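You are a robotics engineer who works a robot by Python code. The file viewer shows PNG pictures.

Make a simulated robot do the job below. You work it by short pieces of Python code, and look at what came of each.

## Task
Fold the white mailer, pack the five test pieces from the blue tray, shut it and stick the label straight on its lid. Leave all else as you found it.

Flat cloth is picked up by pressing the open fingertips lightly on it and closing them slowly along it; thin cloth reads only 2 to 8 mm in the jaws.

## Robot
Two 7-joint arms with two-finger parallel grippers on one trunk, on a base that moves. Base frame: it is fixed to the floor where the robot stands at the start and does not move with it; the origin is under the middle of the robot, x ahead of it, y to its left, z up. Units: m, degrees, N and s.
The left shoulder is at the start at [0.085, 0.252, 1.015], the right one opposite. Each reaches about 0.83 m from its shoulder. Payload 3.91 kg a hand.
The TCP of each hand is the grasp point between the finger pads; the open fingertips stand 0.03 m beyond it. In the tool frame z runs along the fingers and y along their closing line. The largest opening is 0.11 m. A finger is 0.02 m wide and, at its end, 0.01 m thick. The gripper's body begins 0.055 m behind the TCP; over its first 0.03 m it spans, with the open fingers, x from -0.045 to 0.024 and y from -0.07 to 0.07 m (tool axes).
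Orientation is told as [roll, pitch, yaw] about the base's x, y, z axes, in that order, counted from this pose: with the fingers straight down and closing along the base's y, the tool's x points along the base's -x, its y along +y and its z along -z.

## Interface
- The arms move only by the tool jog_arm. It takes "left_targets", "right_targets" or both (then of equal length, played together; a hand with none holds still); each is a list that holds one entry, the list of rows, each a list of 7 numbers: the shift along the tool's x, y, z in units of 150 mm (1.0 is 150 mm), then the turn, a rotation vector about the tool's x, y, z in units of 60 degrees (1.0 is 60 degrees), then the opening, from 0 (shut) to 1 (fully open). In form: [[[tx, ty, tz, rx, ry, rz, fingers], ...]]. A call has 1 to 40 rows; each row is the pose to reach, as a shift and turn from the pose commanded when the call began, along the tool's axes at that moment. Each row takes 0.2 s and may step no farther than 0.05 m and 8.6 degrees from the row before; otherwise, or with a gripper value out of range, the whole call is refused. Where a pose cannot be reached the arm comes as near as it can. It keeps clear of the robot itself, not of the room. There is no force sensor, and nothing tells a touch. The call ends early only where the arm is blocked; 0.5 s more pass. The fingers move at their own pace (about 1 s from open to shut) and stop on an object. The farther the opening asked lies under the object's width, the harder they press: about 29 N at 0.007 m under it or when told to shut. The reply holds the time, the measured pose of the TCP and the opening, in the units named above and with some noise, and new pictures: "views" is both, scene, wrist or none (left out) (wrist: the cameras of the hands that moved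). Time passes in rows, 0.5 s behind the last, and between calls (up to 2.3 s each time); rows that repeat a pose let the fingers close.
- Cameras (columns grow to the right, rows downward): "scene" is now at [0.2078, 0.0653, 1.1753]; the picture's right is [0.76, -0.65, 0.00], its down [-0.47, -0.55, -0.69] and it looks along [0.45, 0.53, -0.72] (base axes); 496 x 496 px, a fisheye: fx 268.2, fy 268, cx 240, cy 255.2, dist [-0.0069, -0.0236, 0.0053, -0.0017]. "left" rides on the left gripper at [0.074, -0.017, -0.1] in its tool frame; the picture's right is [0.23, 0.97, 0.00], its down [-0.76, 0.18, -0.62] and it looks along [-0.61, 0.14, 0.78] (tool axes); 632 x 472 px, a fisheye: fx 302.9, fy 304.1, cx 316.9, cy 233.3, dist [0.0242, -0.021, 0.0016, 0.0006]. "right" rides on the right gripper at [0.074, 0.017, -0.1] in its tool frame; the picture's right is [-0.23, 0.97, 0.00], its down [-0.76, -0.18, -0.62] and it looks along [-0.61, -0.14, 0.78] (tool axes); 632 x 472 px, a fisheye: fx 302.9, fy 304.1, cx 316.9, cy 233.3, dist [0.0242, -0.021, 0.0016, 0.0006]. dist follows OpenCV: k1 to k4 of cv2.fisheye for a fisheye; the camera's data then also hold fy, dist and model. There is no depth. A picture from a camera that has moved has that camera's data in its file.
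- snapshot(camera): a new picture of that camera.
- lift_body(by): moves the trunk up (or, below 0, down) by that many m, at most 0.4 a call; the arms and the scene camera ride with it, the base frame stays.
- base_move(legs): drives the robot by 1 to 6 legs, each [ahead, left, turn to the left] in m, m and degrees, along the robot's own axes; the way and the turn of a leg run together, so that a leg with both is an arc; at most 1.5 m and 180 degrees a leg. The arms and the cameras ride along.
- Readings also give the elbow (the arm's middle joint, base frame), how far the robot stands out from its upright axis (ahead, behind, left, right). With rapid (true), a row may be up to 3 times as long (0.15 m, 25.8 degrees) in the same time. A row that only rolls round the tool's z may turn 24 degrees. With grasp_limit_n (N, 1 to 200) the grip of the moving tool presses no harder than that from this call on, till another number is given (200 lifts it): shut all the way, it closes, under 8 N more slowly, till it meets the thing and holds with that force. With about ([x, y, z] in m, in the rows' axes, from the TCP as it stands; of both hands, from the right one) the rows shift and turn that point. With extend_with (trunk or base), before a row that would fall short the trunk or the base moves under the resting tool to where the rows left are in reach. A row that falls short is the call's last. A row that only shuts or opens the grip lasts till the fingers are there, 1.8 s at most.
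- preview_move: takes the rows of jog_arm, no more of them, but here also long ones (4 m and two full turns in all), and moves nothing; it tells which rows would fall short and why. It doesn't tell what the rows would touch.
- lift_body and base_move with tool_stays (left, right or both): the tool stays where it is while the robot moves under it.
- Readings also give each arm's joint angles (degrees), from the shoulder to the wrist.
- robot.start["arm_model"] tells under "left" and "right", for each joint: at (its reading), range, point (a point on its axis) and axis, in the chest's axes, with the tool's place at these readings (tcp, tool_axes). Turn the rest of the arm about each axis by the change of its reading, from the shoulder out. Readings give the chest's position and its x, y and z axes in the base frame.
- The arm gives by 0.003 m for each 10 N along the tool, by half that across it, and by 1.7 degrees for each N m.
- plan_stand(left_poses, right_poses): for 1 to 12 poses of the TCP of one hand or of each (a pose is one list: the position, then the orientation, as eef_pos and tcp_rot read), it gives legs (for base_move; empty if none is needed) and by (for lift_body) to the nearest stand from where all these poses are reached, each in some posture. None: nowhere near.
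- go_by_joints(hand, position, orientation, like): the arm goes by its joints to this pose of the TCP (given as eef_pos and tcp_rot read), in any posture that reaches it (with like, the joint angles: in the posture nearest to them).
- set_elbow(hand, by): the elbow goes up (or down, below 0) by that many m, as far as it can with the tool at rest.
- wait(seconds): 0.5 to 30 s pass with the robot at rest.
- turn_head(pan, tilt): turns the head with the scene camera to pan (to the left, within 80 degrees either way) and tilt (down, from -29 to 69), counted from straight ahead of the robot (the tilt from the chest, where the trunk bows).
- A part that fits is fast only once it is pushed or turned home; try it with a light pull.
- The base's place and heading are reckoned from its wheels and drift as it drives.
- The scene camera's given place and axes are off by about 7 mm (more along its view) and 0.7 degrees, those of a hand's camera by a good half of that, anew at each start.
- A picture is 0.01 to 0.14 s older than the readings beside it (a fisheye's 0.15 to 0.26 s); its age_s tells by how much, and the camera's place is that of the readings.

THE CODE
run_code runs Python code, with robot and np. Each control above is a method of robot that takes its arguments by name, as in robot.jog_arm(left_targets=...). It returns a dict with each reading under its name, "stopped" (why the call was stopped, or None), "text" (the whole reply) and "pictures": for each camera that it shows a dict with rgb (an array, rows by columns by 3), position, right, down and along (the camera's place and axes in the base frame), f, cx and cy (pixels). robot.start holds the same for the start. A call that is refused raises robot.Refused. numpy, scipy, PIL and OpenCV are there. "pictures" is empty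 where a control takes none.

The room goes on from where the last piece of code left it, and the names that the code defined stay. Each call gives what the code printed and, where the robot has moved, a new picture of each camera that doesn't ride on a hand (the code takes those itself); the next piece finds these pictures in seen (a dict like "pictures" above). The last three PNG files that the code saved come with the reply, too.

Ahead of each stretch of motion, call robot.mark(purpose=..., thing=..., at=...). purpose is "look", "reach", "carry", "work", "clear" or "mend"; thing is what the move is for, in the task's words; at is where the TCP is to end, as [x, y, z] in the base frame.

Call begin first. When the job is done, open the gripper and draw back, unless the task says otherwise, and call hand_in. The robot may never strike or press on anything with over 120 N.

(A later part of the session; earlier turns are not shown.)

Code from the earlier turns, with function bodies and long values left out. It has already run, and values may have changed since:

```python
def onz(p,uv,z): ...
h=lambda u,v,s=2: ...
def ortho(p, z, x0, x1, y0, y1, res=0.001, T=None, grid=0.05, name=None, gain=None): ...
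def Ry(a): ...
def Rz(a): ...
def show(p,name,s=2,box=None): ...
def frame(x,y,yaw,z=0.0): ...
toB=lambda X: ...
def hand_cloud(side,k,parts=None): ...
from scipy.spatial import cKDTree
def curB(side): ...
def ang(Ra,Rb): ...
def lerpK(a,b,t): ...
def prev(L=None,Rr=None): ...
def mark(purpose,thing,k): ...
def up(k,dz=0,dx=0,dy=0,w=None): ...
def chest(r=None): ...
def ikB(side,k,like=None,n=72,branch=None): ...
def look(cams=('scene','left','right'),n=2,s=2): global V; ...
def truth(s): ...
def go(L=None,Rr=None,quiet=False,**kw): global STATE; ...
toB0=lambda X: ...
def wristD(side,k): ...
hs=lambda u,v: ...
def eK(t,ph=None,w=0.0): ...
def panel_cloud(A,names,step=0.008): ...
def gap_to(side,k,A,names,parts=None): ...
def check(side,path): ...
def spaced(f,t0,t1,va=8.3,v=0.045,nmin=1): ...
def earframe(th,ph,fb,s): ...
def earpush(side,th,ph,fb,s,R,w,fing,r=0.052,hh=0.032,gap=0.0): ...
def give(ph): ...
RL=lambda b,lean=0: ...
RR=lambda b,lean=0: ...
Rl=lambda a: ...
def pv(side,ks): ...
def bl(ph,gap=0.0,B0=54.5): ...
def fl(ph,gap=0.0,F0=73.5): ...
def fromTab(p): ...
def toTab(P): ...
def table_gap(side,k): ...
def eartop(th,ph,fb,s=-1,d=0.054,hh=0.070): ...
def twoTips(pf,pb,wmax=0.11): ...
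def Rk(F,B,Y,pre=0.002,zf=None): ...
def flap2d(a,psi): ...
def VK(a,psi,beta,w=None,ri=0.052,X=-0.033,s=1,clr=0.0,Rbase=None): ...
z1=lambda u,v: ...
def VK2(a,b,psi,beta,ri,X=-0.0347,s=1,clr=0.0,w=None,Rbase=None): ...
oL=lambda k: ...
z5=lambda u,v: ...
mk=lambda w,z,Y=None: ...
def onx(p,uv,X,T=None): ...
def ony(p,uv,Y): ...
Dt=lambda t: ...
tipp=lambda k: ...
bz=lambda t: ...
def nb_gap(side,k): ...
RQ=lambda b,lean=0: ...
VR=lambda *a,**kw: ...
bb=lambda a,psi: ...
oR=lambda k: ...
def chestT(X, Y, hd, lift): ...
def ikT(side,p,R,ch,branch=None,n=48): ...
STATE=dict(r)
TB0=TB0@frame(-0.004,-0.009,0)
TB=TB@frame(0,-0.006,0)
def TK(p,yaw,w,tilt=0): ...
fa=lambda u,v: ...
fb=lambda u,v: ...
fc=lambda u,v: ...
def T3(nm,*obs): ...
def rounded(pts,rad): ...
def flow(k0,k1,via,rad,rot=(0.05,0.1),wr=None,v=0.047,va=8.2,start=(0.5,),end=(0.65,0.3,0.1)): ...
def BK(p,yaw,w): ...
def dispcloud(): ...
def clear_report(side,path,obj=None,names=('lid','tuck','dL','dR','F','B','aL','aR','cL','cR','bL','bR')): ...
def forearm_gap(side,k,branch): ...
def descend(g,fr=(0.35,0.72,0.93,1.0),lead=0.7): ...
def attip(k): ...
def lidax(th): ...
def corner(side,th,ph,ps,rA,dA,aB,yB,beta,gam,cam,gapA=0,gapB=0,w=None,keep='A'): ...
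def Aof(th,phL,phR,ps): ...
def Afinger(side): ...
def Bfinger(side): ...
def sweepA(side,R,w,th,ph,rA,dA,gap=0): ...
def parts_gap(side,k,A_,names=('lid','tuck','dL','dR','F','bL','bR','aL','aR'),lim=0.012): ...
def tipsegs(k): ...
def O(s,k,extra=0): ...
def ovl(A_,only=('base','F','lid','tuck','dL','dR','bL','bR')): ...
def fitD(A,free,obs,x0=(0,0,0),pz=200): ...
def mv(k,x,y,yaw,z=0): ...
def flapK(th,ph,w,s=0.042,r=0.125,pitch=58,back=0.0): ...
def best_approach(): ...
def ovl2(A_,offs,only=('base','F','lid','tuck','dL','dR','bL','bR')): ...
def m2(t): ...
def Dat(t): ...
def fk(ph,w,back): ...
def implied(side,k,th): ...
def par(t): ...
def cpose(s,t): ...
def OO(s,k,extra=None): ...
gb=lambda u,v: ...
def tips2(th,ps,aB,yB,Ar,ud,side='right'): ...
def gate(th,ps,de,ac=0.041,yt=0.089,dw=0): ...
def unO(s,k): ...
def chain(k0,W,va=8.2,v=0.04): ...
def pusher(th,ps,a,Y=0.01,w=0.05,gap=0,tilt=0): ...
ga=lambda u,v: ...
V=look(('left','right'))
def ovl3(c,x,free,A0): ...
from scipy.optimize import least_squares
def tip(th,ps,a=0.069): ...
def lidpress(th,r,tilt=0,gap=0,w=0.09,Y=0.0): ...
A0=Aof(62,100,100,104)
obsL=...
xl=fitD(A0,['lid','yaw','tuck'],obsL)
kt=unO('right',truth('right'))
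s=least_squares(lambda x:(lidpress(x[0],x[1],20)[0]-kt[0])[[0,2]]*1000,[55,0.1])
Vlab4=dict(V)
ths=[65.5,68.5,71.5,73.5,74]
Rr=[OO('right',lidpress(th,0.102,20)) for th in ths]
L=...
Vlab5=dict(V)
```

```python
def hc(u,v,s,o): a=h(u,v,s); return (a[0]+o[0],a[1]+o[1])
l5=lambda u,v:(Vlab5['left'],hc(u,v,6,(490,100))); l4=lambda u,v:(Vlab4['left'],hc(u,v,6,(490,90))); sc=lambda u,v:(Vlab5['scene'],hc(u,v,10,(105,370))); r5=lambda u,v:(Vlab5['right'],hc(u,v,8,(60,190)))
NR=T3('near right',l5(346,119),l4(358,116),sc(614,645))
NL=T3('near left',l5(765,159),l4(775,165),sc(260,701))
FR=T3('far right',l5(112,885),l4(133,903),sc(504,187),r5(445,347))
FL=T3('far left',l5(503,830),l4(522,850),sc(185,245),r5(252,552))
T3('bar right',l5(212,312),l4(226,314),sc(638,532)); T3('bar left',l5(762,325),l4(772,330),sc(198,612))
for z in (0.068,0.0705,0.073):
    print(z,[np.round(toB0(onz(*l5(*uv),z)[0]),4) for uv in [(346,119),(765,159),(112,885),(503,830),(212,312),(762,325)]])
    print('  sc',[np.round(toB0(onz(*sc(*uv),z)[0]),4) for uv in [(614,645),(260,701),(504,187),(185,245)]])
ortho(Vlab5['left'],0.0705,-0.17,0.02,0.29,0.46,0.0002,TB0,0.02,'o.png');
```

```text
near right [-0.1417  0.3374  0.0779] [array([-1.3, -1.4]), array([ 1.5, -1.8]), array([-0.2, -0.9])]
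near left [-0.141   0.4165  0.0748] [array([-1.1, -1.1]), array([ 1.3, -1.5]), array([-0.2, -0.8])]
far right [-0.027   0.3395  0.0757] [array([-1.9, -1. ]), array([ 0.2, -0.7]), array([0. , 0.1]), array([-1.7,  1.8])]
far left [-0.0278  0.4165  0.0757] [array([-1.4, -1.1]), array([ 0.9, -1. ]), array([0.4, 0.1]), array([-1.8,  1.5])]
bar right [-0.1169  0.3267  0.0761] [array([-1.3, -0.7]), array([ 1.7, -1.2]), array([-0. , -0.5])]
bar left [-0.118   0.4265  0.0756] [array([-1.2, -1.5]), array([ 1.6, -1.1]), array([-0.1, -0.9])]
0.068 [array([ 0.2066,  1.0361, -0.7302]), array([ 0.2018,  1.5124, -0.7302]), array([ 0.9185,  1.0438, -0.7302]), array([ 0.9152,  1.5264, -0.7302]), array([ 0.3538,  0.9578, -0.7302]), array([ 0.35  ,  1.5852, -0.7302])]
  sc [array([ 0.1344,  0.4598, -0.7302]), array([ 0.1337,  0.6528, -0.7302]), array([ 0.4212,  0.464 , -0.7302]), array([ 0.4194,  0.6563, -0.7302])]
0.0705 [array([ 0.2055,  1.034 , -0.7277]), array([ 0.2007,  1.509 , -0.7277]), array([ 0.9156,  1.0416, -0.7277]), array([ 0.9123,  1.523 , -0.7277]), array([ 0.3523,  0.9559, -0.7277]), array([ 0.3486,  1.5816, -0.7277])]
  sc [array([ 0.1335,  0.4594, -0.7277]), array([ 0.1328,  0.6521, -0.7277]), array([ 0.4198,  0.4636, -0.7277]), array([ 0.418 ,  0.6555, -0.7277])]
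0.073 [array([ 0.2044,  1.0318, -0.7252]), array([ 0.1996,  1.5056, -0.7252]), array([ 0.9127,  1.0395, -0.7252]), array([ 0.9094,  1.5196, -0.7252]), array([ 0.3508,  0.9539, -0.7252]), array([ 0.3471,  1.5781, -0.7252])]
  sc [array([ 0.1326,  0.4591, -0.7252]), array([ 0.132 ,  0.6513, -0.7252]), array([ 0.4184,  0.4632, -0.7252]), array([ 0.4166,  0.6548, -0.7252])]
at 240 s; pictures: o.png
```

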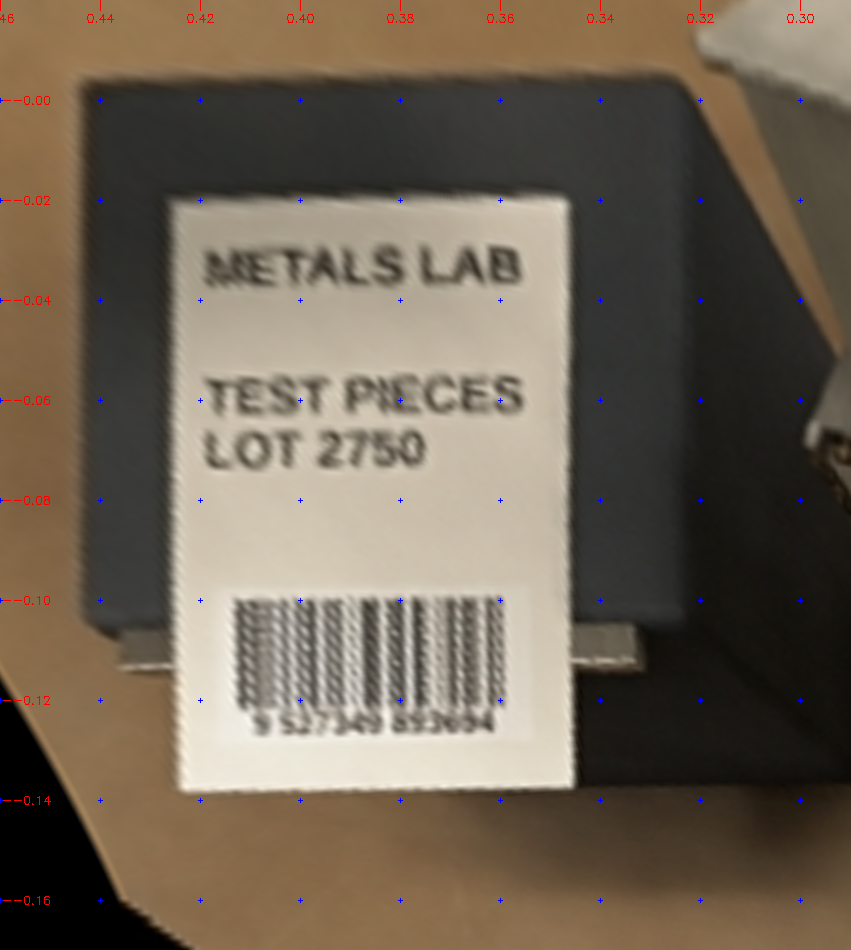

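```python
MT=np.linalg.inv(TB)@TB0
def labframe(p,yaw): # frame at middle of label's near edge; x along the label; in TB
    return np.array(p,float),Rz(yaw)
def gripR(yaw,pitch,cam):  # hand axes in label frame; cam=+1 camera on the hand's left, -1 on its right
    z=np.array([1.,0,0]); x=np.array([0,cam*1.,0]); y=np.cross(z,x)
    return Rz(yaw)@Ry(pitch)@np.stack([x,y,z],1)
def gripK(F,yaw,pitch,cam,depth,dy=0,w=0.0,dz=0):
    p,R=F; G=gripR(yaw,pitch,cam); return (p+R@(np.array([depth,dy,dz])-0.03*G[:,2]),R@G,w)
Fd=(MT[:3,:3]@np.array([-0.140,0.381,0.0705])+MT[:3,3],MT[:3,:3].copy())
Fb=(np.array([-0.058,0.0055,0.092]),Rz(-1.3)@Ry(7))
print(Ry(7))
qL=np.array(STATE['left_joint angles'])
for cam in(-1,1):
    for yaw in(0,-15,-25,-35,-45):
        kd=gripK(Fd,yaw,8,cam,0.016); kb=gripK(Fb,yaw,0,cam,0.016)
        print(cam,yaw,'pick',round(wristD('left',kd),3),ikB('left',kd,branch=-1),'|',ikB('left',kd,branch=1))
        print('        place',round(wristD('left',kb),3),ikB('left',kb,branch=-1),'|',ikB('left',kb,branch=1))
print([ (j['range']) for j in robot.start['arm_model']['left']['joints']] if 'joints' in robot.start['arm_model']['left'] else robot.start['arm_model']['left'])
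```

```text
[[ 0.9925  0.      0.1219]
 [ 0.      1.      0.    ]
 [-0.1219  0.      0.9925]]
-1 0 pick 0.363 (9, array([ -37.,  -14.,  -18.,  122., -126.,  -28., -161.]), array([-0.64,  0.18,  0.21])) | (22, array([-31.,   1., -28., 122.,  74.,  44.,   5.]), array([-0.63,  0.26,  0.18]))
        place 0.433 (10, array([ -5.,  -7., -41., 106., -90., -38., 162.]), array([-0.5 ,  0.2 ,  0.12])) | (36, array([ 27.,  13., -76., 106., 114.,  78.,  -8.]), array([-0.33,  0.31,  0.11]))
-1 -15 pick 0.344 (17, array([ -38.,   -3.,  -14.,  126., -126.,  -17., -155.]), array([-0.65,  0.24,  0.21])) | (18, array([-38.,  -3., -14., 126.,  54.,  17.,  25.]), array([-0.65,  0.24,  0.21]))
        place 0.406 (22, array([ -6.,  -1., -37., 112., -67., -21., 146.]), array([-0.5 ,  0.24,  0.11])) | (32, array([  5.,  11., -50., 112., 112.,  37., -21.]), array([-0.45,  0.31,  0.1 ]))
-1 -25 pick 0.337 (16, array([ -38.,    3.,  -10.,  128., -145.,   -9., -130.]), array([-0.66,  0.28,  0.21])) | (16, array([-39.,  -1.,  -8., 128.,   0.,   7.,  82.]), array([-0.66,  0.26,  0.21]))
        place 0.397 (29, array([ -1.,   9., -39., 115., -48., -19., 138.]), array([-0.47,  0.3 ,  0.11])) | (29, array([ -1.,   9., -39., 115., 132.,  19., -42.]), array([-0.47,  0.3 ,  0.11]))
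-1 -35 pick 0.335 (16, array([-38.,  -0.,  -1., 128., 113., -15., -26.]), array([-0.65,  0.27,  0.21])) | (16, array([-38.,  -0.,  -1., 128., -67.,  15., 154.]), array([-0.65,  0.27,  0.21]))
        place 0.396 (29, array([ -2.,   9., -31., 115.,  17., -13.,  76.]), array([-0.48,  0.3 ,  0.11])) | (29, array([ 12.,  24., -50., 115., 132.,  20., -24.]), array([-0.4 ,  0.38,  0.12]))
-1 -45 pick 0.338 (17, array([-36.,   1.,   5., 127., 101., -28., -11.]), array([-0.64,  0.28,  0.2 ])) | (17, array([-36.,  18.,  -5., 127., -47.,  11., 143.]), array([-0.63,  0.37,  0.21]))
        place 0.403 (31, array([  1.,  11., -27., 113.,  60., -20.,  38.]), array([-0.46,  0.32,  0.11])) | (31, array([   3.,   15.,  -31.,  113., -124.,   16., -135.]), array([-0.45,  0.33,  0.11]))
1 0 pick 0.363 (22, array([ -31.,    1.,  -28.,  122., -106.,  -44.,    5.]), array([-0.63,  0.26,  0.18])) | (9, array([ -37.,  -14.,  -18.,  122.,   54.,   28., -161.]), array([-0.64,  0.18,  0.21]))
        place 0.433 (36, array([ 27.,  13., -76., 106., -66., -78.,  -8.]), array([-0.33,  0.31,  0.11])) | (10, array([ -5.,  -7., -41., 106.,  90.,  38., 162.]), array([-0.5 ,  0.2 ,  0.12]))
1 -15 pick 0.344 (18, array([ -38.,   -3.,  -14.,  126., -126.,  -17.,   25.]), array([-0.65,  0.24,  0.21])) | (17, array([ -38.,   -3.,  -14.,  126.,   54.,   17., -155.]), array([-0.65,  0.24,  0.21]))
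        place 0.406 (32, array([  5.,  11., -50., 112., -68., -37., -21.]), array([-0.45,  0.31,  0.1 ])) | (22, array([ -6.,  -1., -37., 112., 113.,  21., 146.]), array([-0.5 ,  0.24,  0.11]))
1 -25 pick 0.337 (16, array([ -38.,    3.,  -10.,  128., -145.,   -9.,   50.]), array([-0.66,  0.28,  0.21])) | (16, array([-39.,  -1.,  -8., 128.,   0.,   7., -98.]), array([-0.66,  0.26,  0.21]))
        place 0.397 (29, array([ -1.,   9., -39., 115., -48., -19., -42.]), array([-0.47,  0.3 ,  0.11])) | (29, array([ -1.,   9., -39., 115., 132.,  19., 138.]), array([-0.47,  0.3 ,  0.11]))
1 -35 pick 0.335 (16, array([-38.,  -0.,  -1., 128., 113., -15., 154.]), array([-0.65,  0.27,  0.21])) | (16, array([-38.,  -0.,  -1., 128., -67.,  15., -26.]), array([-0.65,  0.27,  0.21]))
        place 0.396 (29, array([  -2.,    9.,  -31.,  115.,   17.,  -13., -104.]), array([-0.48,  0.3 ,  0.11])) | (25, array([  8.,  22., -46., 115., 139.,  17., 146.]), array([-0.42,  0.37,  0.12]))
1 -45 pick 0.338 (17, array([-36.,  18.,  -5., 127., 133., -11., 143.]), array([-0.63,  0.37,  0.21])) | (17, array([-36.,   1.,   5., 127., -79.,  28., -11.]), array([-0.64,  0.28,  0.2 ]))
        place 0.403 (31, array([   3.,   15.,  -31.,  113.,   56.,  -16., -135.]), array([-0.45,  0.33,  0.11])) | (31, array([   1.,   11.,  -27.,  113., -120.,   20.,   38.]), array([-0.46,  0.32,  0.11]))
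{'at': [62.15, 116.79, 2.52, 126.06, 128.41, -99.25, 33.37], 'range': [[-66.0, 170.0], [-23.0, 147.0], [-147.0, 147.0], [2.0, 144.0], [-164.0, 164.0], [-115.0, 115.0], [-172.0, 172.0]], 'point': [[0.02, 0.182, 0.0], [0.02, 0.252, 0.0], [-0.0198, 0.3411, 0.021], [-0.0997, 0.5485, 0.0971], [-0.0443, 0.5166, 0.1776], [0.0776, 0.4035, 0.304], [0.1092, 0.4035, 0.2589]], 'axis': [[0.0, -1.0, 0.0], [0.4671, 0.0, 0.8842], [0.3985, -0.8927, -0.2105], [0.8091, 0.4503, -0.3777], [-0.5838, 0.5414, -0.605], [-0.4494, -0.8361, -0.3146], [-0.5735, 0.0, 0.8192]], 'slides': [False, False, False, False, False, False, False], 'tcp': [0.1866, 0.4035, 0.1484], 'tool_axes': [[-0.8192, -0.0017, -0.5735], [-0.0014, 1.0, -0.001], [0.5735, 0.0, -0.8192]]}
at 240 s; pictures: none, as the robot has not moved
```

```python
SH=toB(chest()[1]@np.array([0.02,0.252,0])+chest()[0]); print(SH)
def wrist(k): return k[0]-0.19*k[1][:,2]
def transit(k0,k1,n,bump=np.zeros(3),lag=0.0):
    w0,w1=wrist(k0)-SH,wrist(k1)-SH; out=[]
    for t in np.linspace(0,1,n+1)[1:]:
        d=w0*(1-t)+w1*t+bump*np.sin(np.pi*t); r=np.linalg.norm(w0)*(1-t)+np.linalg.norm(w1)*t
        tr=t-lag*np.sin(np.pi*t)/np.pi
        kk=lerpK(k0,k1,tr); W=SH+d/np.linalg.norm(d)*r; out.append((W+0.19*kk[1][:,2],kk[1],kk[2]))
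    return out
k0=curB('left')
for cam,yaw in[(1,0),(1,-8),(1,-15),(-1,-45),(-1,-55)]:
    kd=gripK(Fd,yaw,6,cam,0.016,w=0.03); kpre=gripK(Fd,yaw,6,cam,-0.015,w=0.03); kb=gripK(Fb,yaw,0,cam,0.016,w=0.03)
    kw=(kb[0]-0.035*kb[1][:,2],kb[1],kb[2])
    P=transit(k0,kpre,18)+[kd,up(kd,0.04)]+[lerpK(up(kd,0.04),kb,t) for t in np.linspace(0.15,1,7)]+[kw]
    print(cam,yaw,'turn',round(ang(k0[1],kpre[1])),pv('left',P))
    if (cam,yaw)==(1,0): print([tuple(np.round(k[0],2)) for k in P[:18:2]])
```

```text
[-0.4098  0.2656  0.4331]
1 0 turn 102 left hand would fall short: row 13, 14, 15, 16, 17, 18, 19, 20, 21, 22, 23, 24, 25, 26, 27, 28 (row 13: joint 3, 6 at its end (1 is at the shoulder); short by 0.007 m and 3.0 degrees; another posture of the arm reaches the last pose; with extend_with the robot looks for a place from which the rows are in reach)
[(np.float64(-0.09), np.float64(0.04), np.float64(0.12)), (np.float64(-0.09), np.float64(0.06), np.float64(0.09)), (np.float64(-0.09), np.float64(0.08), np.float64(0.07)), (np.float64(-0.1), np.float64(0.11), np.float64(0.05)), (np.float64(-0.12), np.float64(0.13), np.float64(0.04)), (np.float64(-0.13), np.float64(0.14), np.float64(0.04)), (np.float64(-0.15), np.float64(0.16), np.float64(0.04)), (np.float64(-0.18), np.float64(0.17), np.float64(0.05)), (np.float64(-0.2), np.float64(0.18), np.float64(0.06))]
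1 -8 turn 106 left hand would fall short: row 13, 14, 15, 16, 17, 18, 19, 20, 21, 22, 23, 24, 25, 26, 27, 28 (row 13: joint 3, 6 at its end (1 is at the shoulder); short by 0.012 m and 5.0 degrees; another posture of the arm reaches the last pose; with extend_with the robot looks for a place from which the rows are in reach)
1 -15 turn 110 left hand would fall short: row 13, 14, 15, 16, 17, 18, 19, 20, 21, 22, 23, 24, 25, 26, 27, 28 (row 13: joint 3, 6 at its end (1 is at the shoulder); short by 0.015 m and 6.0 degrees; another posture of the arm reaches the last pose; with extend_with the robot looks for a place from which the rows are in reach)
-1 -45 turn 101 every row is in reach
-1 -55 turn 96 every row is in reach
at 240 s; pictures: scene
```

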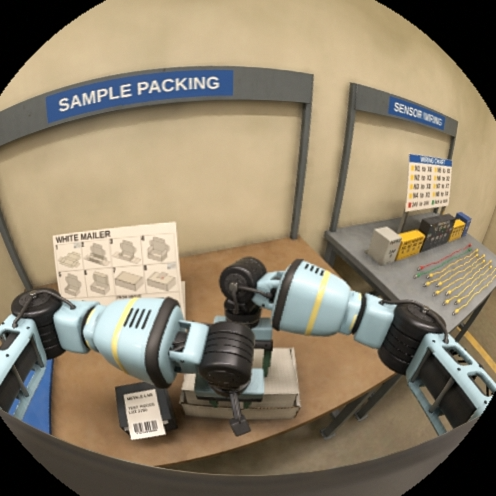

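```python
def toTB(p): return MT[:3,:3]@np.array(p,float)+MT[:3,3]
def pathL(kpre,rot=(0.01,0.04),lift=0.03):
    via=[np.array([-0.135,0.035,0.15+lift*0.3]),kpre[0]+[-0.005,-0.02,0.06+lift]]
    return flow(k0,kpre,via,[0.03,0.05],rot=rot)
for cam,yaw in[(-1,0),(-1,-10),(-1,-20),(-1,-30),(-1,-40),(1,0),(1,-10)]:
    kd=gripK(Fd,yaw,6,cam,0.016,w=0.03); kpre=gripK(Fd,yaw,6,cam,-0.015,w=0.03); kb=gripK(Fb,yaw,0,cam,0.016,w=0.03)
    kw=(kb[0]-0.035*kb[1][:,2],kb[1],kb[2])
    P0=pathL(kpre)
    P=P0+[kd,up(kd,0.04)]+[lerpK(up(kd,0.04),kb,t) for t in np.linspace(0.15,1,7)]+[kw]
    print(cam,yaw,'turn',round(ang(k0[1],kpre[1])),len(P0),'minD',round(min(wristD('left',k) for k in P),3),pv('left',P))
```

```text
-1 0 turn 127 20 minD 0.224 left hand would fall short: row 7, 8, 9, 10, 11, 12, 13, 14, 15, 16, 17, 18, 19, 20, 21, 22, 23, 24, 25 (row 7: joint 4 at its end (1 is at the shoulder); short by 0.014 m and 7.0 degrees; another posture of the arm reaches the last pose; with extend_with the robot looks for a place from which the rows are in reach)
-1 -10 turn 121 19 minD 0.211 left hand would fall short: row 6, 7, 8, 9, 10, 11, 12, 13, 14, 15, 16, 17, 18, 19, 20, 21, 22, 23, 24 (row 6: joint 4 at its end (1 is at the shoulder); short by 0.008 m and 4.0 degrees; another posture of the arm reaches the last pose; with extend_with the robot looks for a place from which the rows are in reach)
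-1 -20 turn 115 18 minD 0.201 left hand would fall short: row 6, 7, 8, 9, 10, 11, 12, 13, 14, 15, 16, 17, 18, 19, 20, 21, 22, 23 (row 6: joint 4 at its end (1 is at the shoulder); short by 0.015 m and 7.0 degrees; another posture of the arm reaches the last pose; with extend_with the robot looks for a place from which the rows are in reach)
-1 -30 turn 109 17 minD 0.194 left hand would fall short: row 5, 6, 7, 8, 9, 10, 11, 12, 13, 14, 15, 16, 17, 18, 19, 20, 21, 22, 23 (row 5: joint 4 at its end (1 is at the shoulder); short by 0.005 m and 2.0 degrees; another posture of the arm reaches the last pose; with extend_with the robot looks for a place from which the rows are in reach)
-1 -40 turn 103 17 minD 0.192 left hand would fall short: row 5, 6, 7, 8, 9, 10, 11, 12, 13, 14, 15, 16, 17, 18, 19, 20, 21, 22, 23 (row 5: joint 4 at its end (1 is at the shoulder); short by 0.005 m and 2.0 degrees; another posture of the arm reaches the last pose; with extend_with the robot looks for a place from which the rows are in reach)
1 0 turn 102 16 minD 0.291 left hand would fall short: row 9, 10, 11, 12, 13, 14, 15, 16, 17, 18, 19, 20, 21, 22, 23, 24, 25, 26 (row 9: the arm would meet the robot's body; short by 0.015 m and 7.0 degrees; another posture of the arm reaches the last pose; with extend_with the robot looks for a place from which the rows are in reach)
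1 -10 turn 107 17 minD 0.272 left hand would fall short: row 9, 10, 11, 12, 13, 14, 15, 16, 17, 18, 19, 20, 21, 22, 23, 24, 25, 26, 27 (row 9: the arm would meet the robot's body; short by 0.014 m and 6.0 degrees; another posture of the arm reaches the last pose; with extend_with the robot looks for a place from which the rows are in reach)
at 240 s; pictures: scene
```

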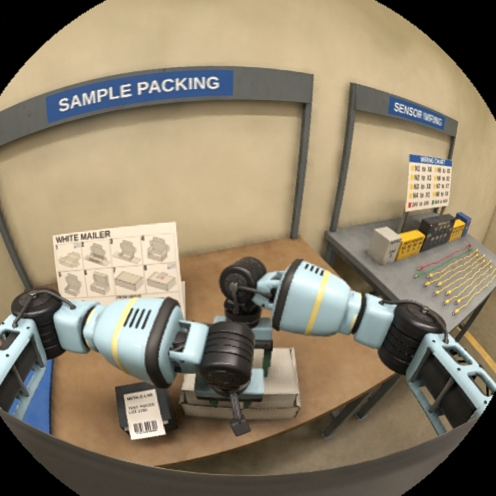

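```python
def boxcloud(th=90):
    B=dict(Aof(th,90,90,92)); B.update(x=0.0,y=0.0055,yaw=-1.4); return panel_cloud(B,['lid','F','B','aL','aR','bL','bR','tuck'],0.006)
def dcloud():
    g=[(x,y,z) for x in np.arange(-0.108,0.004,0.006) for y in np.arange(0.318,0.445,0.006) for z in(0.0705,)]
    g+=[(-0.108,y,z) for y in np.arange(0.318,0.445,0.005) for z in np.arange(0,0.071,0.005)]
    g+=[(x,y,z) for x in np.arange(-0.108,0.004,0.006) for y in(0.318,0.444) for z in np.arange(0,0.071,0.006)]
    g+=[(-0.116,y,z) for y in np.arange(0.328,0.436,0.004) for z in(0.066,0.07)]
    return np.array(g)@MT[:3,:3].T+MT[:3,3]
LABP=np.array([(x,y,0) for x in np.arange(0,0.1201,0.004) for y in np.arange(-0.04,0.0401,0.004)])
TD=cKDTree(dcloud()); TL_=cKDTree(LABP@Fd[1].T+Fd[0])
def gaps(side,k,tb):
    c=hand_cloud(side,k); ct=toTab(c); over=ct[:,0]>-0.195
    return dict(box=tb.query(c)[0].min(),disp=TD.query(c)[0].min(),lab=TL_.query(c)[0].min(),tab=ct[over,2].min() if over.any() else 1,D=wristD(side,k))
def rep_gaps(side,P,tb):
    G=[gaps(side,k,tb) for k in P]
    for n in G[0]: print('  ',n,[int(min(g[n],0.999)*1000) for g in G])
tb80=cKDTree(boxcloud(82))
def pathL2(kpre,n,e=1.6):
    B=[k0[0],np.array([-0.125,0.02,0.125]),np.array([-0.20,0.05,0.085]),kpre[0]]
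    out=[]
    for t in np.linspace(0,1,n+1)[1:]:
        u=t**e; p=(1-u)**3*B[0]+3*u*(1-u)**2*B[1]+3*u*u*(1-u)*B[2]+u**3*B[3]+np.array([-0.02,0,0])*np.sin(np.pi*min(1,t*1.0)**0.5)
        kk=lerpK(k0,kpre,min(1,t*1.1)); out.append((p,kk[1],kk[2]))
    return out
for cam,yaw in[(-1,0),(-1,-15),(-1,-25),(-1,-35),(1,0),(1,-15)]:
    kd=gripK(Fd,yaw,6,cam,0.016,w=0.03); kpre=gripK(Fd,yaw,6,cam,-0.015,w=0.03); kb=gripK(Fb,yaw,0,cam,0.016,w=0.03)
    kw=(kb[0]-0.035*kb[1][:,2],kb[1],kb[2])
    P0=pathL2(kpre,int(ang(k0[1],kpre[1])*1.1/8.3)+1)
    P=P0+[kd,up(kd,0.03)]+[lerpK(up(kd,0.03),kb,t) for t in np.linspace(0.15,1,7)]+[kw]
    print(cam,yaw,len(P0),pv('left',P)); rep_gaps('left',P0,tb80)
```

```text
-1 0 17 left hand would fall short: row 11, 12, 13, 14, 15, 16, 17, 18, 19, 20, 21, 22 (row 11: the arm would meet the robot's body; short by 0.008 m and 5.0 degrees; another posture of the arm reaches the last pose; with extend_with the robot looks for a place from which the rows are in reach)
   box [14, 17, 20, 23, 26, 30, 34, 39, 45, 53, 61, 69, 76, 84, 92, 97, 109]
   disp [94, 96, 96, 95, 95, 95, 94, 95, 92, 88, 84, 78, 70, 60, 54, 49, 40]
   lab [112, 111, 111, 105, 99, 91, 84, 81, 82, 87, 87, 76, 63, 48, 32, 27, 20]
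   tab [99, 95, 92, 89, 86, 83, 79, 76, 72, 69, 65, 61, 58, 55, 52, 46, 42]
   D [373, 353, 336, 323, 313, 307, 306, 308, 315, 325, 337, 350, 363, 375, 385, 383, 371]
-1 -15 16 left hand would fall short: row 11, 12, 13, 14, 15, 16, 17, 18, 19, 20, 21, 22, 23, 24, 25, 26 (row 11: the arm would meet the robot's body; short by 0.013 m and 7.0 degrees; another posture of the arm reaches the last pose; with extend_with the robot looks for a place from which the rows are in reach)
   box [15, 19, 22, 25, 28, 33, 37, 43, 50, 58, 67, 76, 85, 93, 98, 111]
   disp [94, 96, 96, 95, 94, 87, 84, 85, 90, 89, 82, 74, 62, 52, 47, 38]
   lab [113, 111, 108, 101, 93, 83, 74, 68, 69, 75, 81, 70, 53, 34, 25, 18]
   tab [98, 95, 91, 88, 84, 81, 77, 74, 70, 66, 62, 58, 55, 51, 46, 42]
   D [372, 351, 333, 317, 306, 298, 294, 295, 300, 308, 320, 332, 346, 358, 360, 352]
-1 -25 15 left hand would fall short: row 11, 12, 13, 14, 15, 16, 17, 18, 19, 21, 22, 23, 24, 25 (row 11: the arm would meet the robot's body; short by 0.02 m and 9.0 degrees; another posture of the arm reaches the last pose; with extend_with the robot looks for a place from which the rows are in reach)
   box [16, 20, 23, 27, 31, 35, 41, 48, 56, 65, 74, 82, 91, 99, 112]
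   disp [94, 97, 96, 95, 88, 80, 76, 77, 84, 87, 78, 66, 53, 47, 36]
   lab [113, 111, 105, 97, 87, 76, 65, 59, 61, 70, 74, 59, 37, 25, 17]
   tab [98, 94, 90, 87, 83, 79, 75, 71, 67, 63, 59, 56, 52, 46, 42]
   D [371, 349, 329, 313, 300, 291, 287, 288, 293, 302, 314, 328, 342, 349, 344]
-1 -35 15 left hand would fall short: row 11, 12, 13, 14, 15, 16, 17 (row 11: the arm would meet the robot's body; short by 0.007 m and 3.0 degrees; another posture of the arm reaches the last pose; with extend_with the robot looks for a place from which the rows are in reach)
   box [16, 21, 24, 28, 32, 37, 42, 49, 57, 66, 74, 82, 91, 99, 114]
   disp [94, 97, 96, 94, 85, 76, 69, 68, 73, 82, 80, 68, 53, 46, 35]
   lab [113, 111, 104, 95, 85, 74, 61, 52, 51, 58, 66, 61, 39, 24, 16]
   tab [98, 94, 90, 87, 83, 79, 75, 71, 67, 63, 59, 56, 52, 46, 42]
   D [371, 350, 330, 314, 300, 289, 283, 282, 285, 292, 303, 317, 332, 341, 340]
1 0 14 left hand would fall short: row 9, 10, 11, 12, 13, 14, 15, 16, 17, 18, 19, 20, 21, 22, 23, 24 (row 9: the arm would meet the robot's body; short by 0.016 m and 8.0 degrees; another posture of the arm reaches the last pose; with extend_with the robot looks for a place from which the rows are in reach)
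   box [17, 22, 26, 30, 35, 40, 47, 55, 64, 72, 81, 89, 96, 109]
   disp [91, 90, 90, 91, 91, 90, 88, 85, 81, 74, 65, 57, 51, 40]
   lab [110, 109, 108, 108, 107, 104, 100, 94, 85, 72, 57, 39, 28, 20]
   tab [97, 93, 89, 85, 81, 77, 73, 69, 64, 60, 56, 53, 47, 42]
   D [392, 390, 391, 392, 393, 395, 396, 396, 396, 395, 393, 391, 385, 371]
1 -15 15 left hand would fall short: row 9, 10, 11, 12, 13, 14, 15, 16, 17, 18, 19, 20, 21, 22, 23, 24, 25 (row 9: the arm would meet the robot's body; short by 0.006 m and 4.0 degrees; another posture of the arm reaches the last pose; with extend_with the robot looks for a place from which the rows are in reach)
   box [16, 20, 24, 27, 31, 36, 41, 48, 56, 65, 74, 82, 91, 98, 111]
   disp [91, 91, 91, 92, 92, 92, 91, 89, 85, 80, 73, 63, 54, 48, 38]
   lab [111, 110, 110, 110, 110, 108, 106, 101, 95, 85, 72, 56, 37, 26, 18]
   tab [98, 94, 90, 87, 83, 79, 75, 71, 67, 63, 59, 56, 53, 46, 42]
   D [389, 385, 382, 380, 378, 376, 375, 373, 371, 369, 367, 365, 364, 360, 352]
at 240 s; pictures: scene
```

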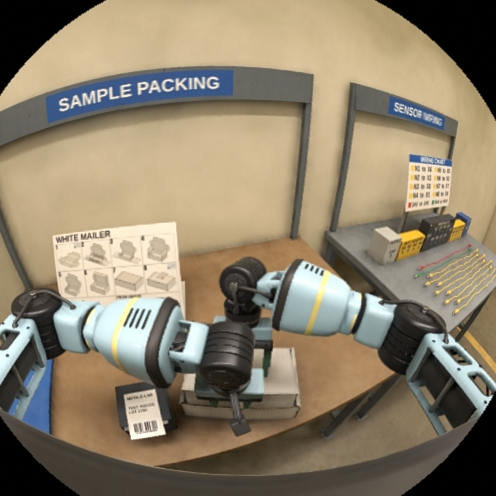

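```python
rx,ry,rh=STATE['robot x, y, heading']; Tr=frame(rx,ry,rh); Tr[2,3]=0
Tt=np.linalg.inv(TB0)@Tr; print('robot in table',Tt[:2,3],np.degrees(np.arctan2(Tt[1,0],Tt[0,0])))
def standD(x,y,hd):
    Tn=TB0@frame(x,y,hd); Tn[2,3]=0
    Db=np.linalg.inv(TB)@Tn@np.linalg.inv(Tr)@TB   # how things that ride move, in TB
    return Tn,Db
def ap(D,k): return (D[:3,:3]@k[0]+D[:3,3],D[:3,:3]@k[1],k[2])
tb90=cKDTree(boxcloud(90))
for st in[(-0.55,0.17,0),(-0.58,0.20,0),(-0.58,0.27,-10)]:
    Tn,Db=standD(*st); Di=np.linalg.inv(Db); rel=np.linalg.inv(Tr)@Tn
    print('stand',st,'rel',np.round(rel[:2,3],3),'R D',[round(wristD('right',ap(Di,OO('right',lidpress(90,r,tl)))),3) for r,tl in[(0.03,0),(0.03,-15),(0.08,0)]])
    ks=ap(Db,up(k0,0,dx=-0.015))
    for cam,yaw in[(-1,0),(-1,-15),(1,0),(1,-15)]:
        kd=gripK(Fd,yaw,4,cam,0.016,w=0.03); kpre=gripK(Fd,yaw,4,cam,-0.015,w=0.03); kb=gripK(Fb,yaw,0,cam,0.016,w=0.03)
        kw=(kb[0]-0.035*kb[1][:,2],kb[1],kb[2])
        n=int(ang(ks[1],kpre[1])/8.3)+1; P0=[]
        for t in np.linspace(0,1,n+1)[1:]:
            kk=lerpK(ks,kpre,t); u=t**1.8; P0.append((ks[0]*(1-u)+kpre[0]*u+np.array([0,0,-0.02])*np.sin(np.pi*t),kk[1],kk[2]))
        P=P0+[kd,up(kd,0.03)]+[lerpK(up(kd,0.03),kb,t) for t in np.linspace(0.15,1,7)]+[kw]
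        Pv=[ap(Di,k) for k in P]
        print('  ',cam,yaw,n,'minD',round(min(wristD('left',k) for k in Pv),3),pv('left',Pv)[:170])
```

```text
robot in table [-0.4549  0.3038] -20.539731142820983
stand (-0.55, 0.17, 0) rel [-0.042 -0.159] R D [np.float64(0.581), np.float64(0.543), np.float64(0.546)]
   -1 0 14 minD 0.307 every row is in reach
   -1 -15 13 minD 0.306 every row is in reach
   1 0 14 minD 0.357 left hand would fall short: row 11, 12, 13, 14, 15, 16, 17, 18 (row 11: joint 3, 6 at its end (1 is at the shoulder); short by 0.014 m and 6.0 degrees; another posture of
   1 -15 15 minD 0.34 every row is in reach
stand (-0.58, 0.2, 0) rel [-0.081 -0.141] R D [np.float64(0.599), np.float64(0.558), np.float64(0.562)]
   -1 0 14 minD 0.316 every row is in reach
   -1 -15 13 minD 0.315 every row is in reach
   1 0 14 minD 0.373 left hand would fall short: row 12, 13, 14, 15 (row 12: joint 3, 6 at its end (1 is at the shoulder); short by 0.019 m and 8.0 degrees; another posture of the arm reaches
   1 -15 15 minD 0.353 every row is in reach
stand (-0.58, 0.27, -10) rel [-0.105 -0.076] R D [np.float64(0.625), np.float64(0.579), np.float64(0.584)]
   -1 0 15 minD 0.315 left hand would fall short: row 15 (row 15: joint 7 at its end (1 is at the shoulder); short by 0.005 m and 2.0 degrees; another posture of the arm reaches the last pose;
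   -1 -15 14 minD 0.31 every row is in reach
   1 0 14 minD 0.381 left hand would fall short: row 11, 12, 13, 14, 15, 16, 17, 18, 19 (row 11: joint 3, 6 at its end (1 is at the shoulder); short by 0.004 m and 2.0 degrees; another postur
   1 -15 15 minD 0.359 left hand would fall short: row 12, 13, 14, 15, 16 (row 12: joint 3, 6 at its end (1 is at the shoulder); short by 0.014 m and 6.0 degrees; another posture of the arm rea
at 240 s; pictures: scene
```

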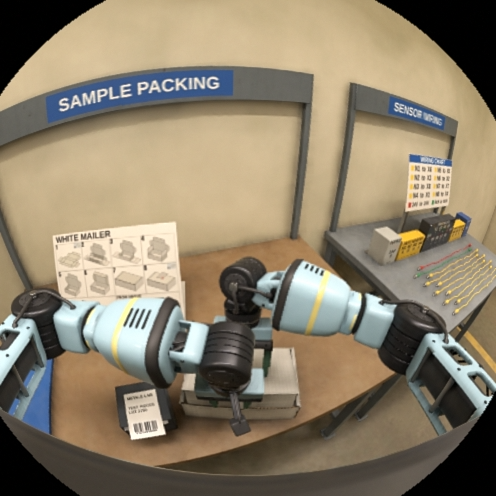

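```python
ths=[76.5,80.5,84.5,88,90.5,92,92.4]
Rr=[OO('right',lidpress(th,0.103,20)) for th in ths]
L=[up(k0,0.002*t,dx=-0.022*t) for t in(0.3,0.7,0.92,1,1,1,1)]
print([np.round(k[0],4) for k in Rr],check('left',L),check('right',Rr)); prev(L,Rr)
mark('work','lid of the mailer (press it shut)',Rr[-1])
go(L,Rr); look()
```

```text
[array([-0.0067,  0.0047,  0.1313]), array([-0.0082,  0.0047,  0.125 ]), array([-0.0092,  0.0047,  0.1186]), array([-0.0098,  0.0048,  0.1129]), array([-0.0101,  0.0048,  0.1088]), array([-0.0101,  0.0048,  0.1063]), array([-0.0101,  0.0048,  0.1057])] [] []
rows 7 min hand gap 0.027 at 0
every row is in reach
t 242.1 q L [88.3, 17.4, -94.3, 117.6, 67.1, -90.0, 100.3] R [82.1, 8.5, -82.5, 74.6, -94.0, 95.9, 66.6]
left true [-0.1112  0.0264  0.134 ] true-cmd mm [-0.2 -1.  -0.8] rot [-0.02 -0.16 -0.  ] w 0.0502
right true [-0.0122  0.0053  0.1074] true-cmd mm [-2.1  0.6  1.7] rot [-0.02 -0.16  0.04] w 0.0899
at 242 s; pictures: scene, scene.png, left.png, right.png
```

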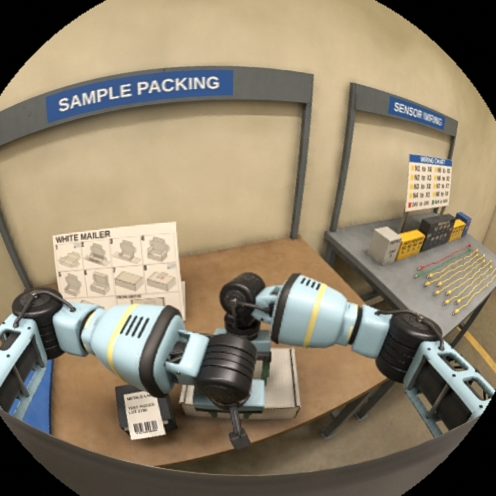

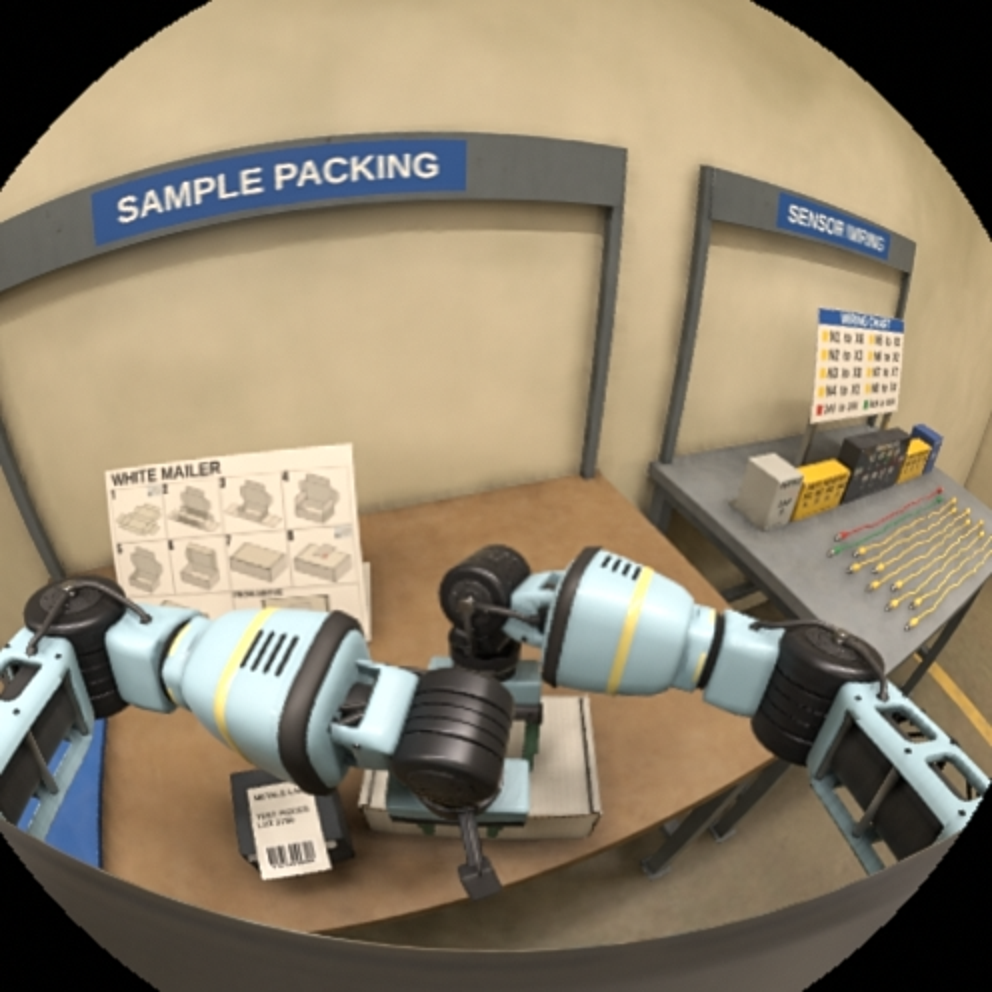

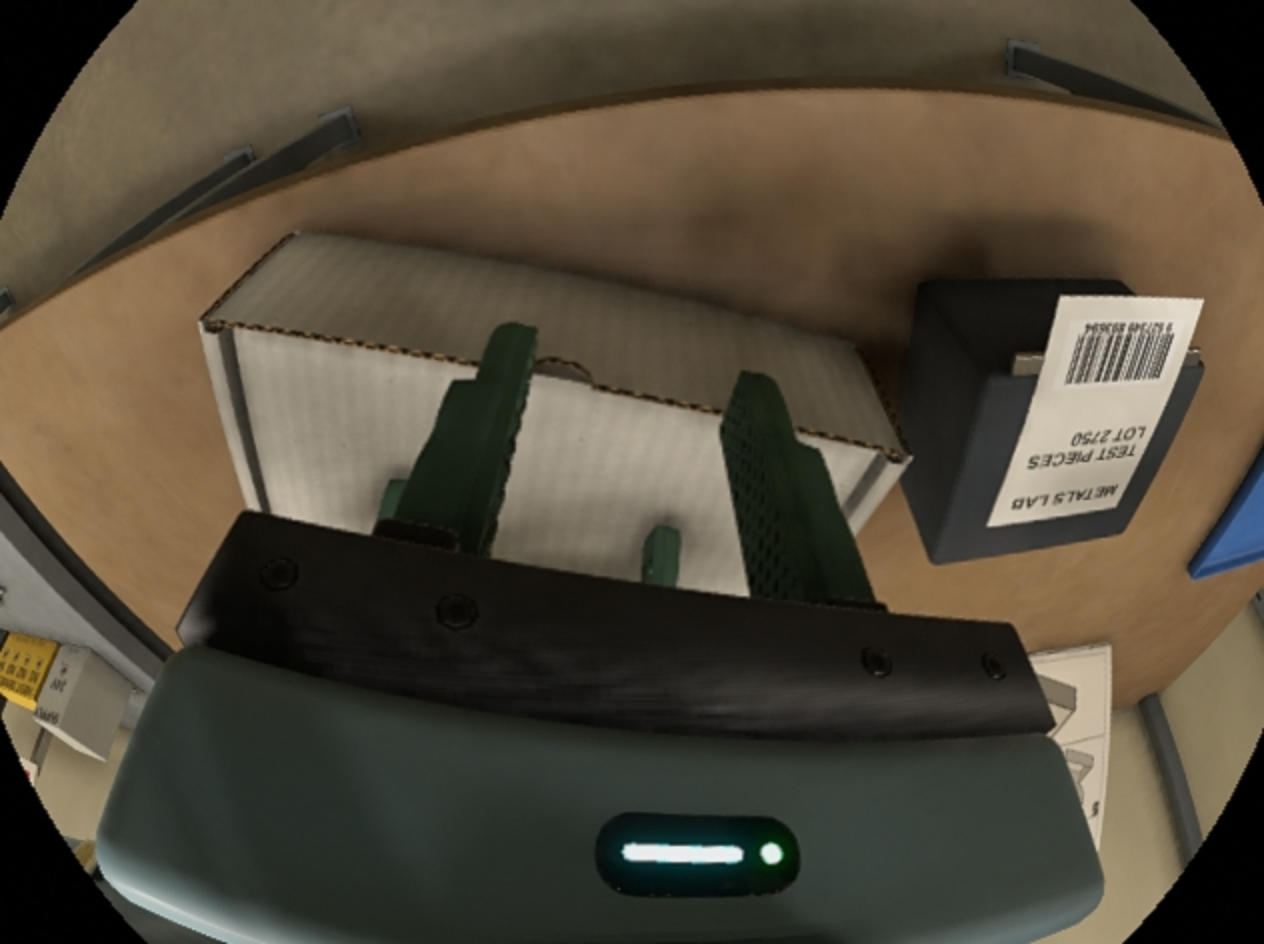

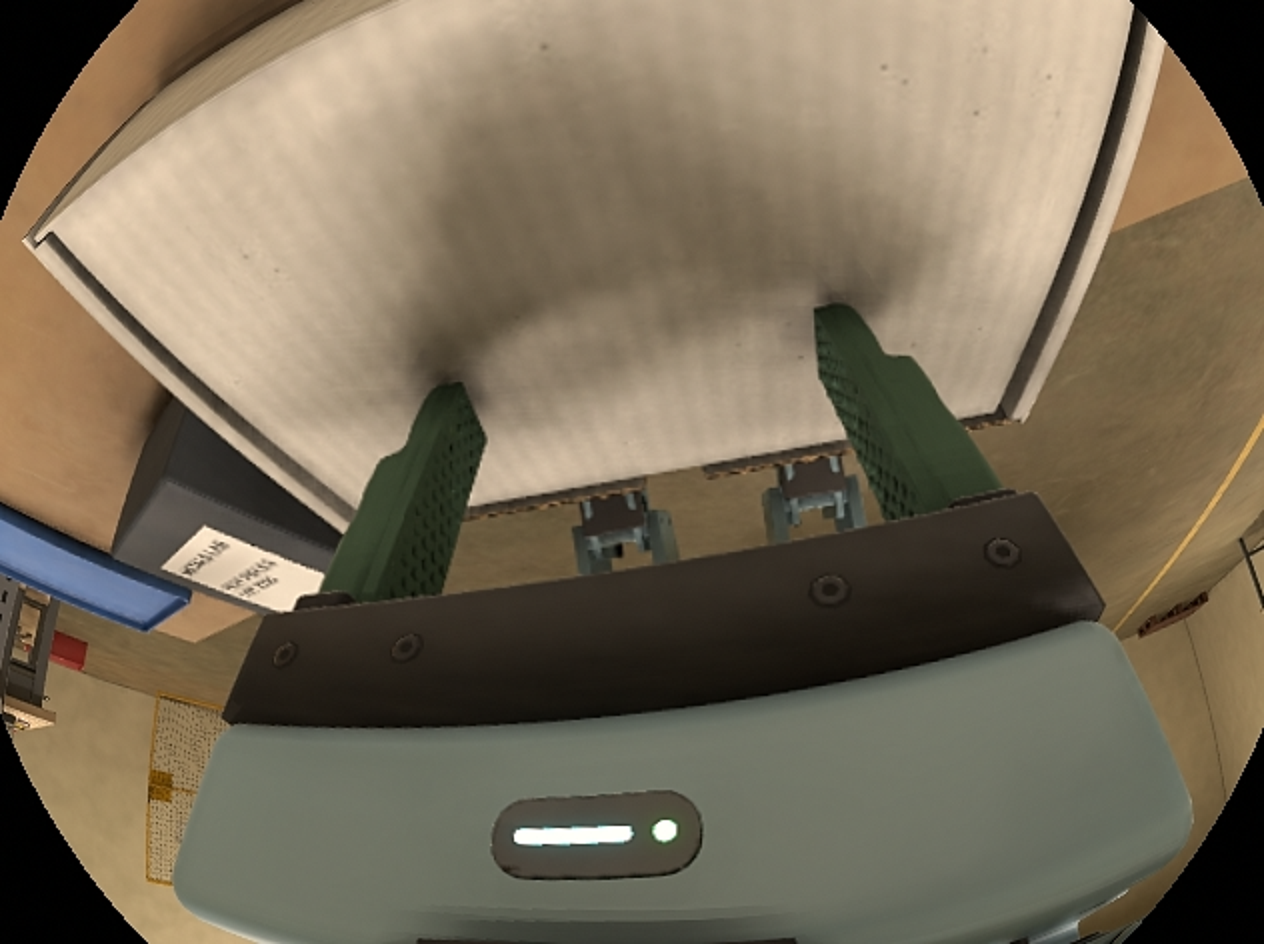

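```python
kr0=curB('right'); kr1=OO('right',lidpress(90,0.085,12,gap=0.035,w=0.075))
Rr=[up(kr0,0.006)]+[lerpK(up(kr0,0.006),kr1,t) for t in(0.45,0.85,0.97,1)]
print(check('right',Rr)); mark('clear','lid of the mailer',kr1)
go(None,Rr); look()
```

```text
[]
t 243.7 q L [88.3, 17.4, -94.3, 117.6, 67.1, -90.1, 100.3] R [86.3, 10.4, -81.9, 81.0, -97.0, 95.7, 70.8]
left true [-0.111   0.0263  0.1341] true-cmd mm [ 0.  -1.1 -0.7] rot [-0.02 -0.16  0.  ] w 0.0502
right true [0.0029 0.0038 0.1461] true-cmd mm [-1.1 -0.7  1.6] rot [ 0.03 -0.09  0.02] w 0.0758
at 244 s; pictures: scene, scene.png, left.png, right.png
```

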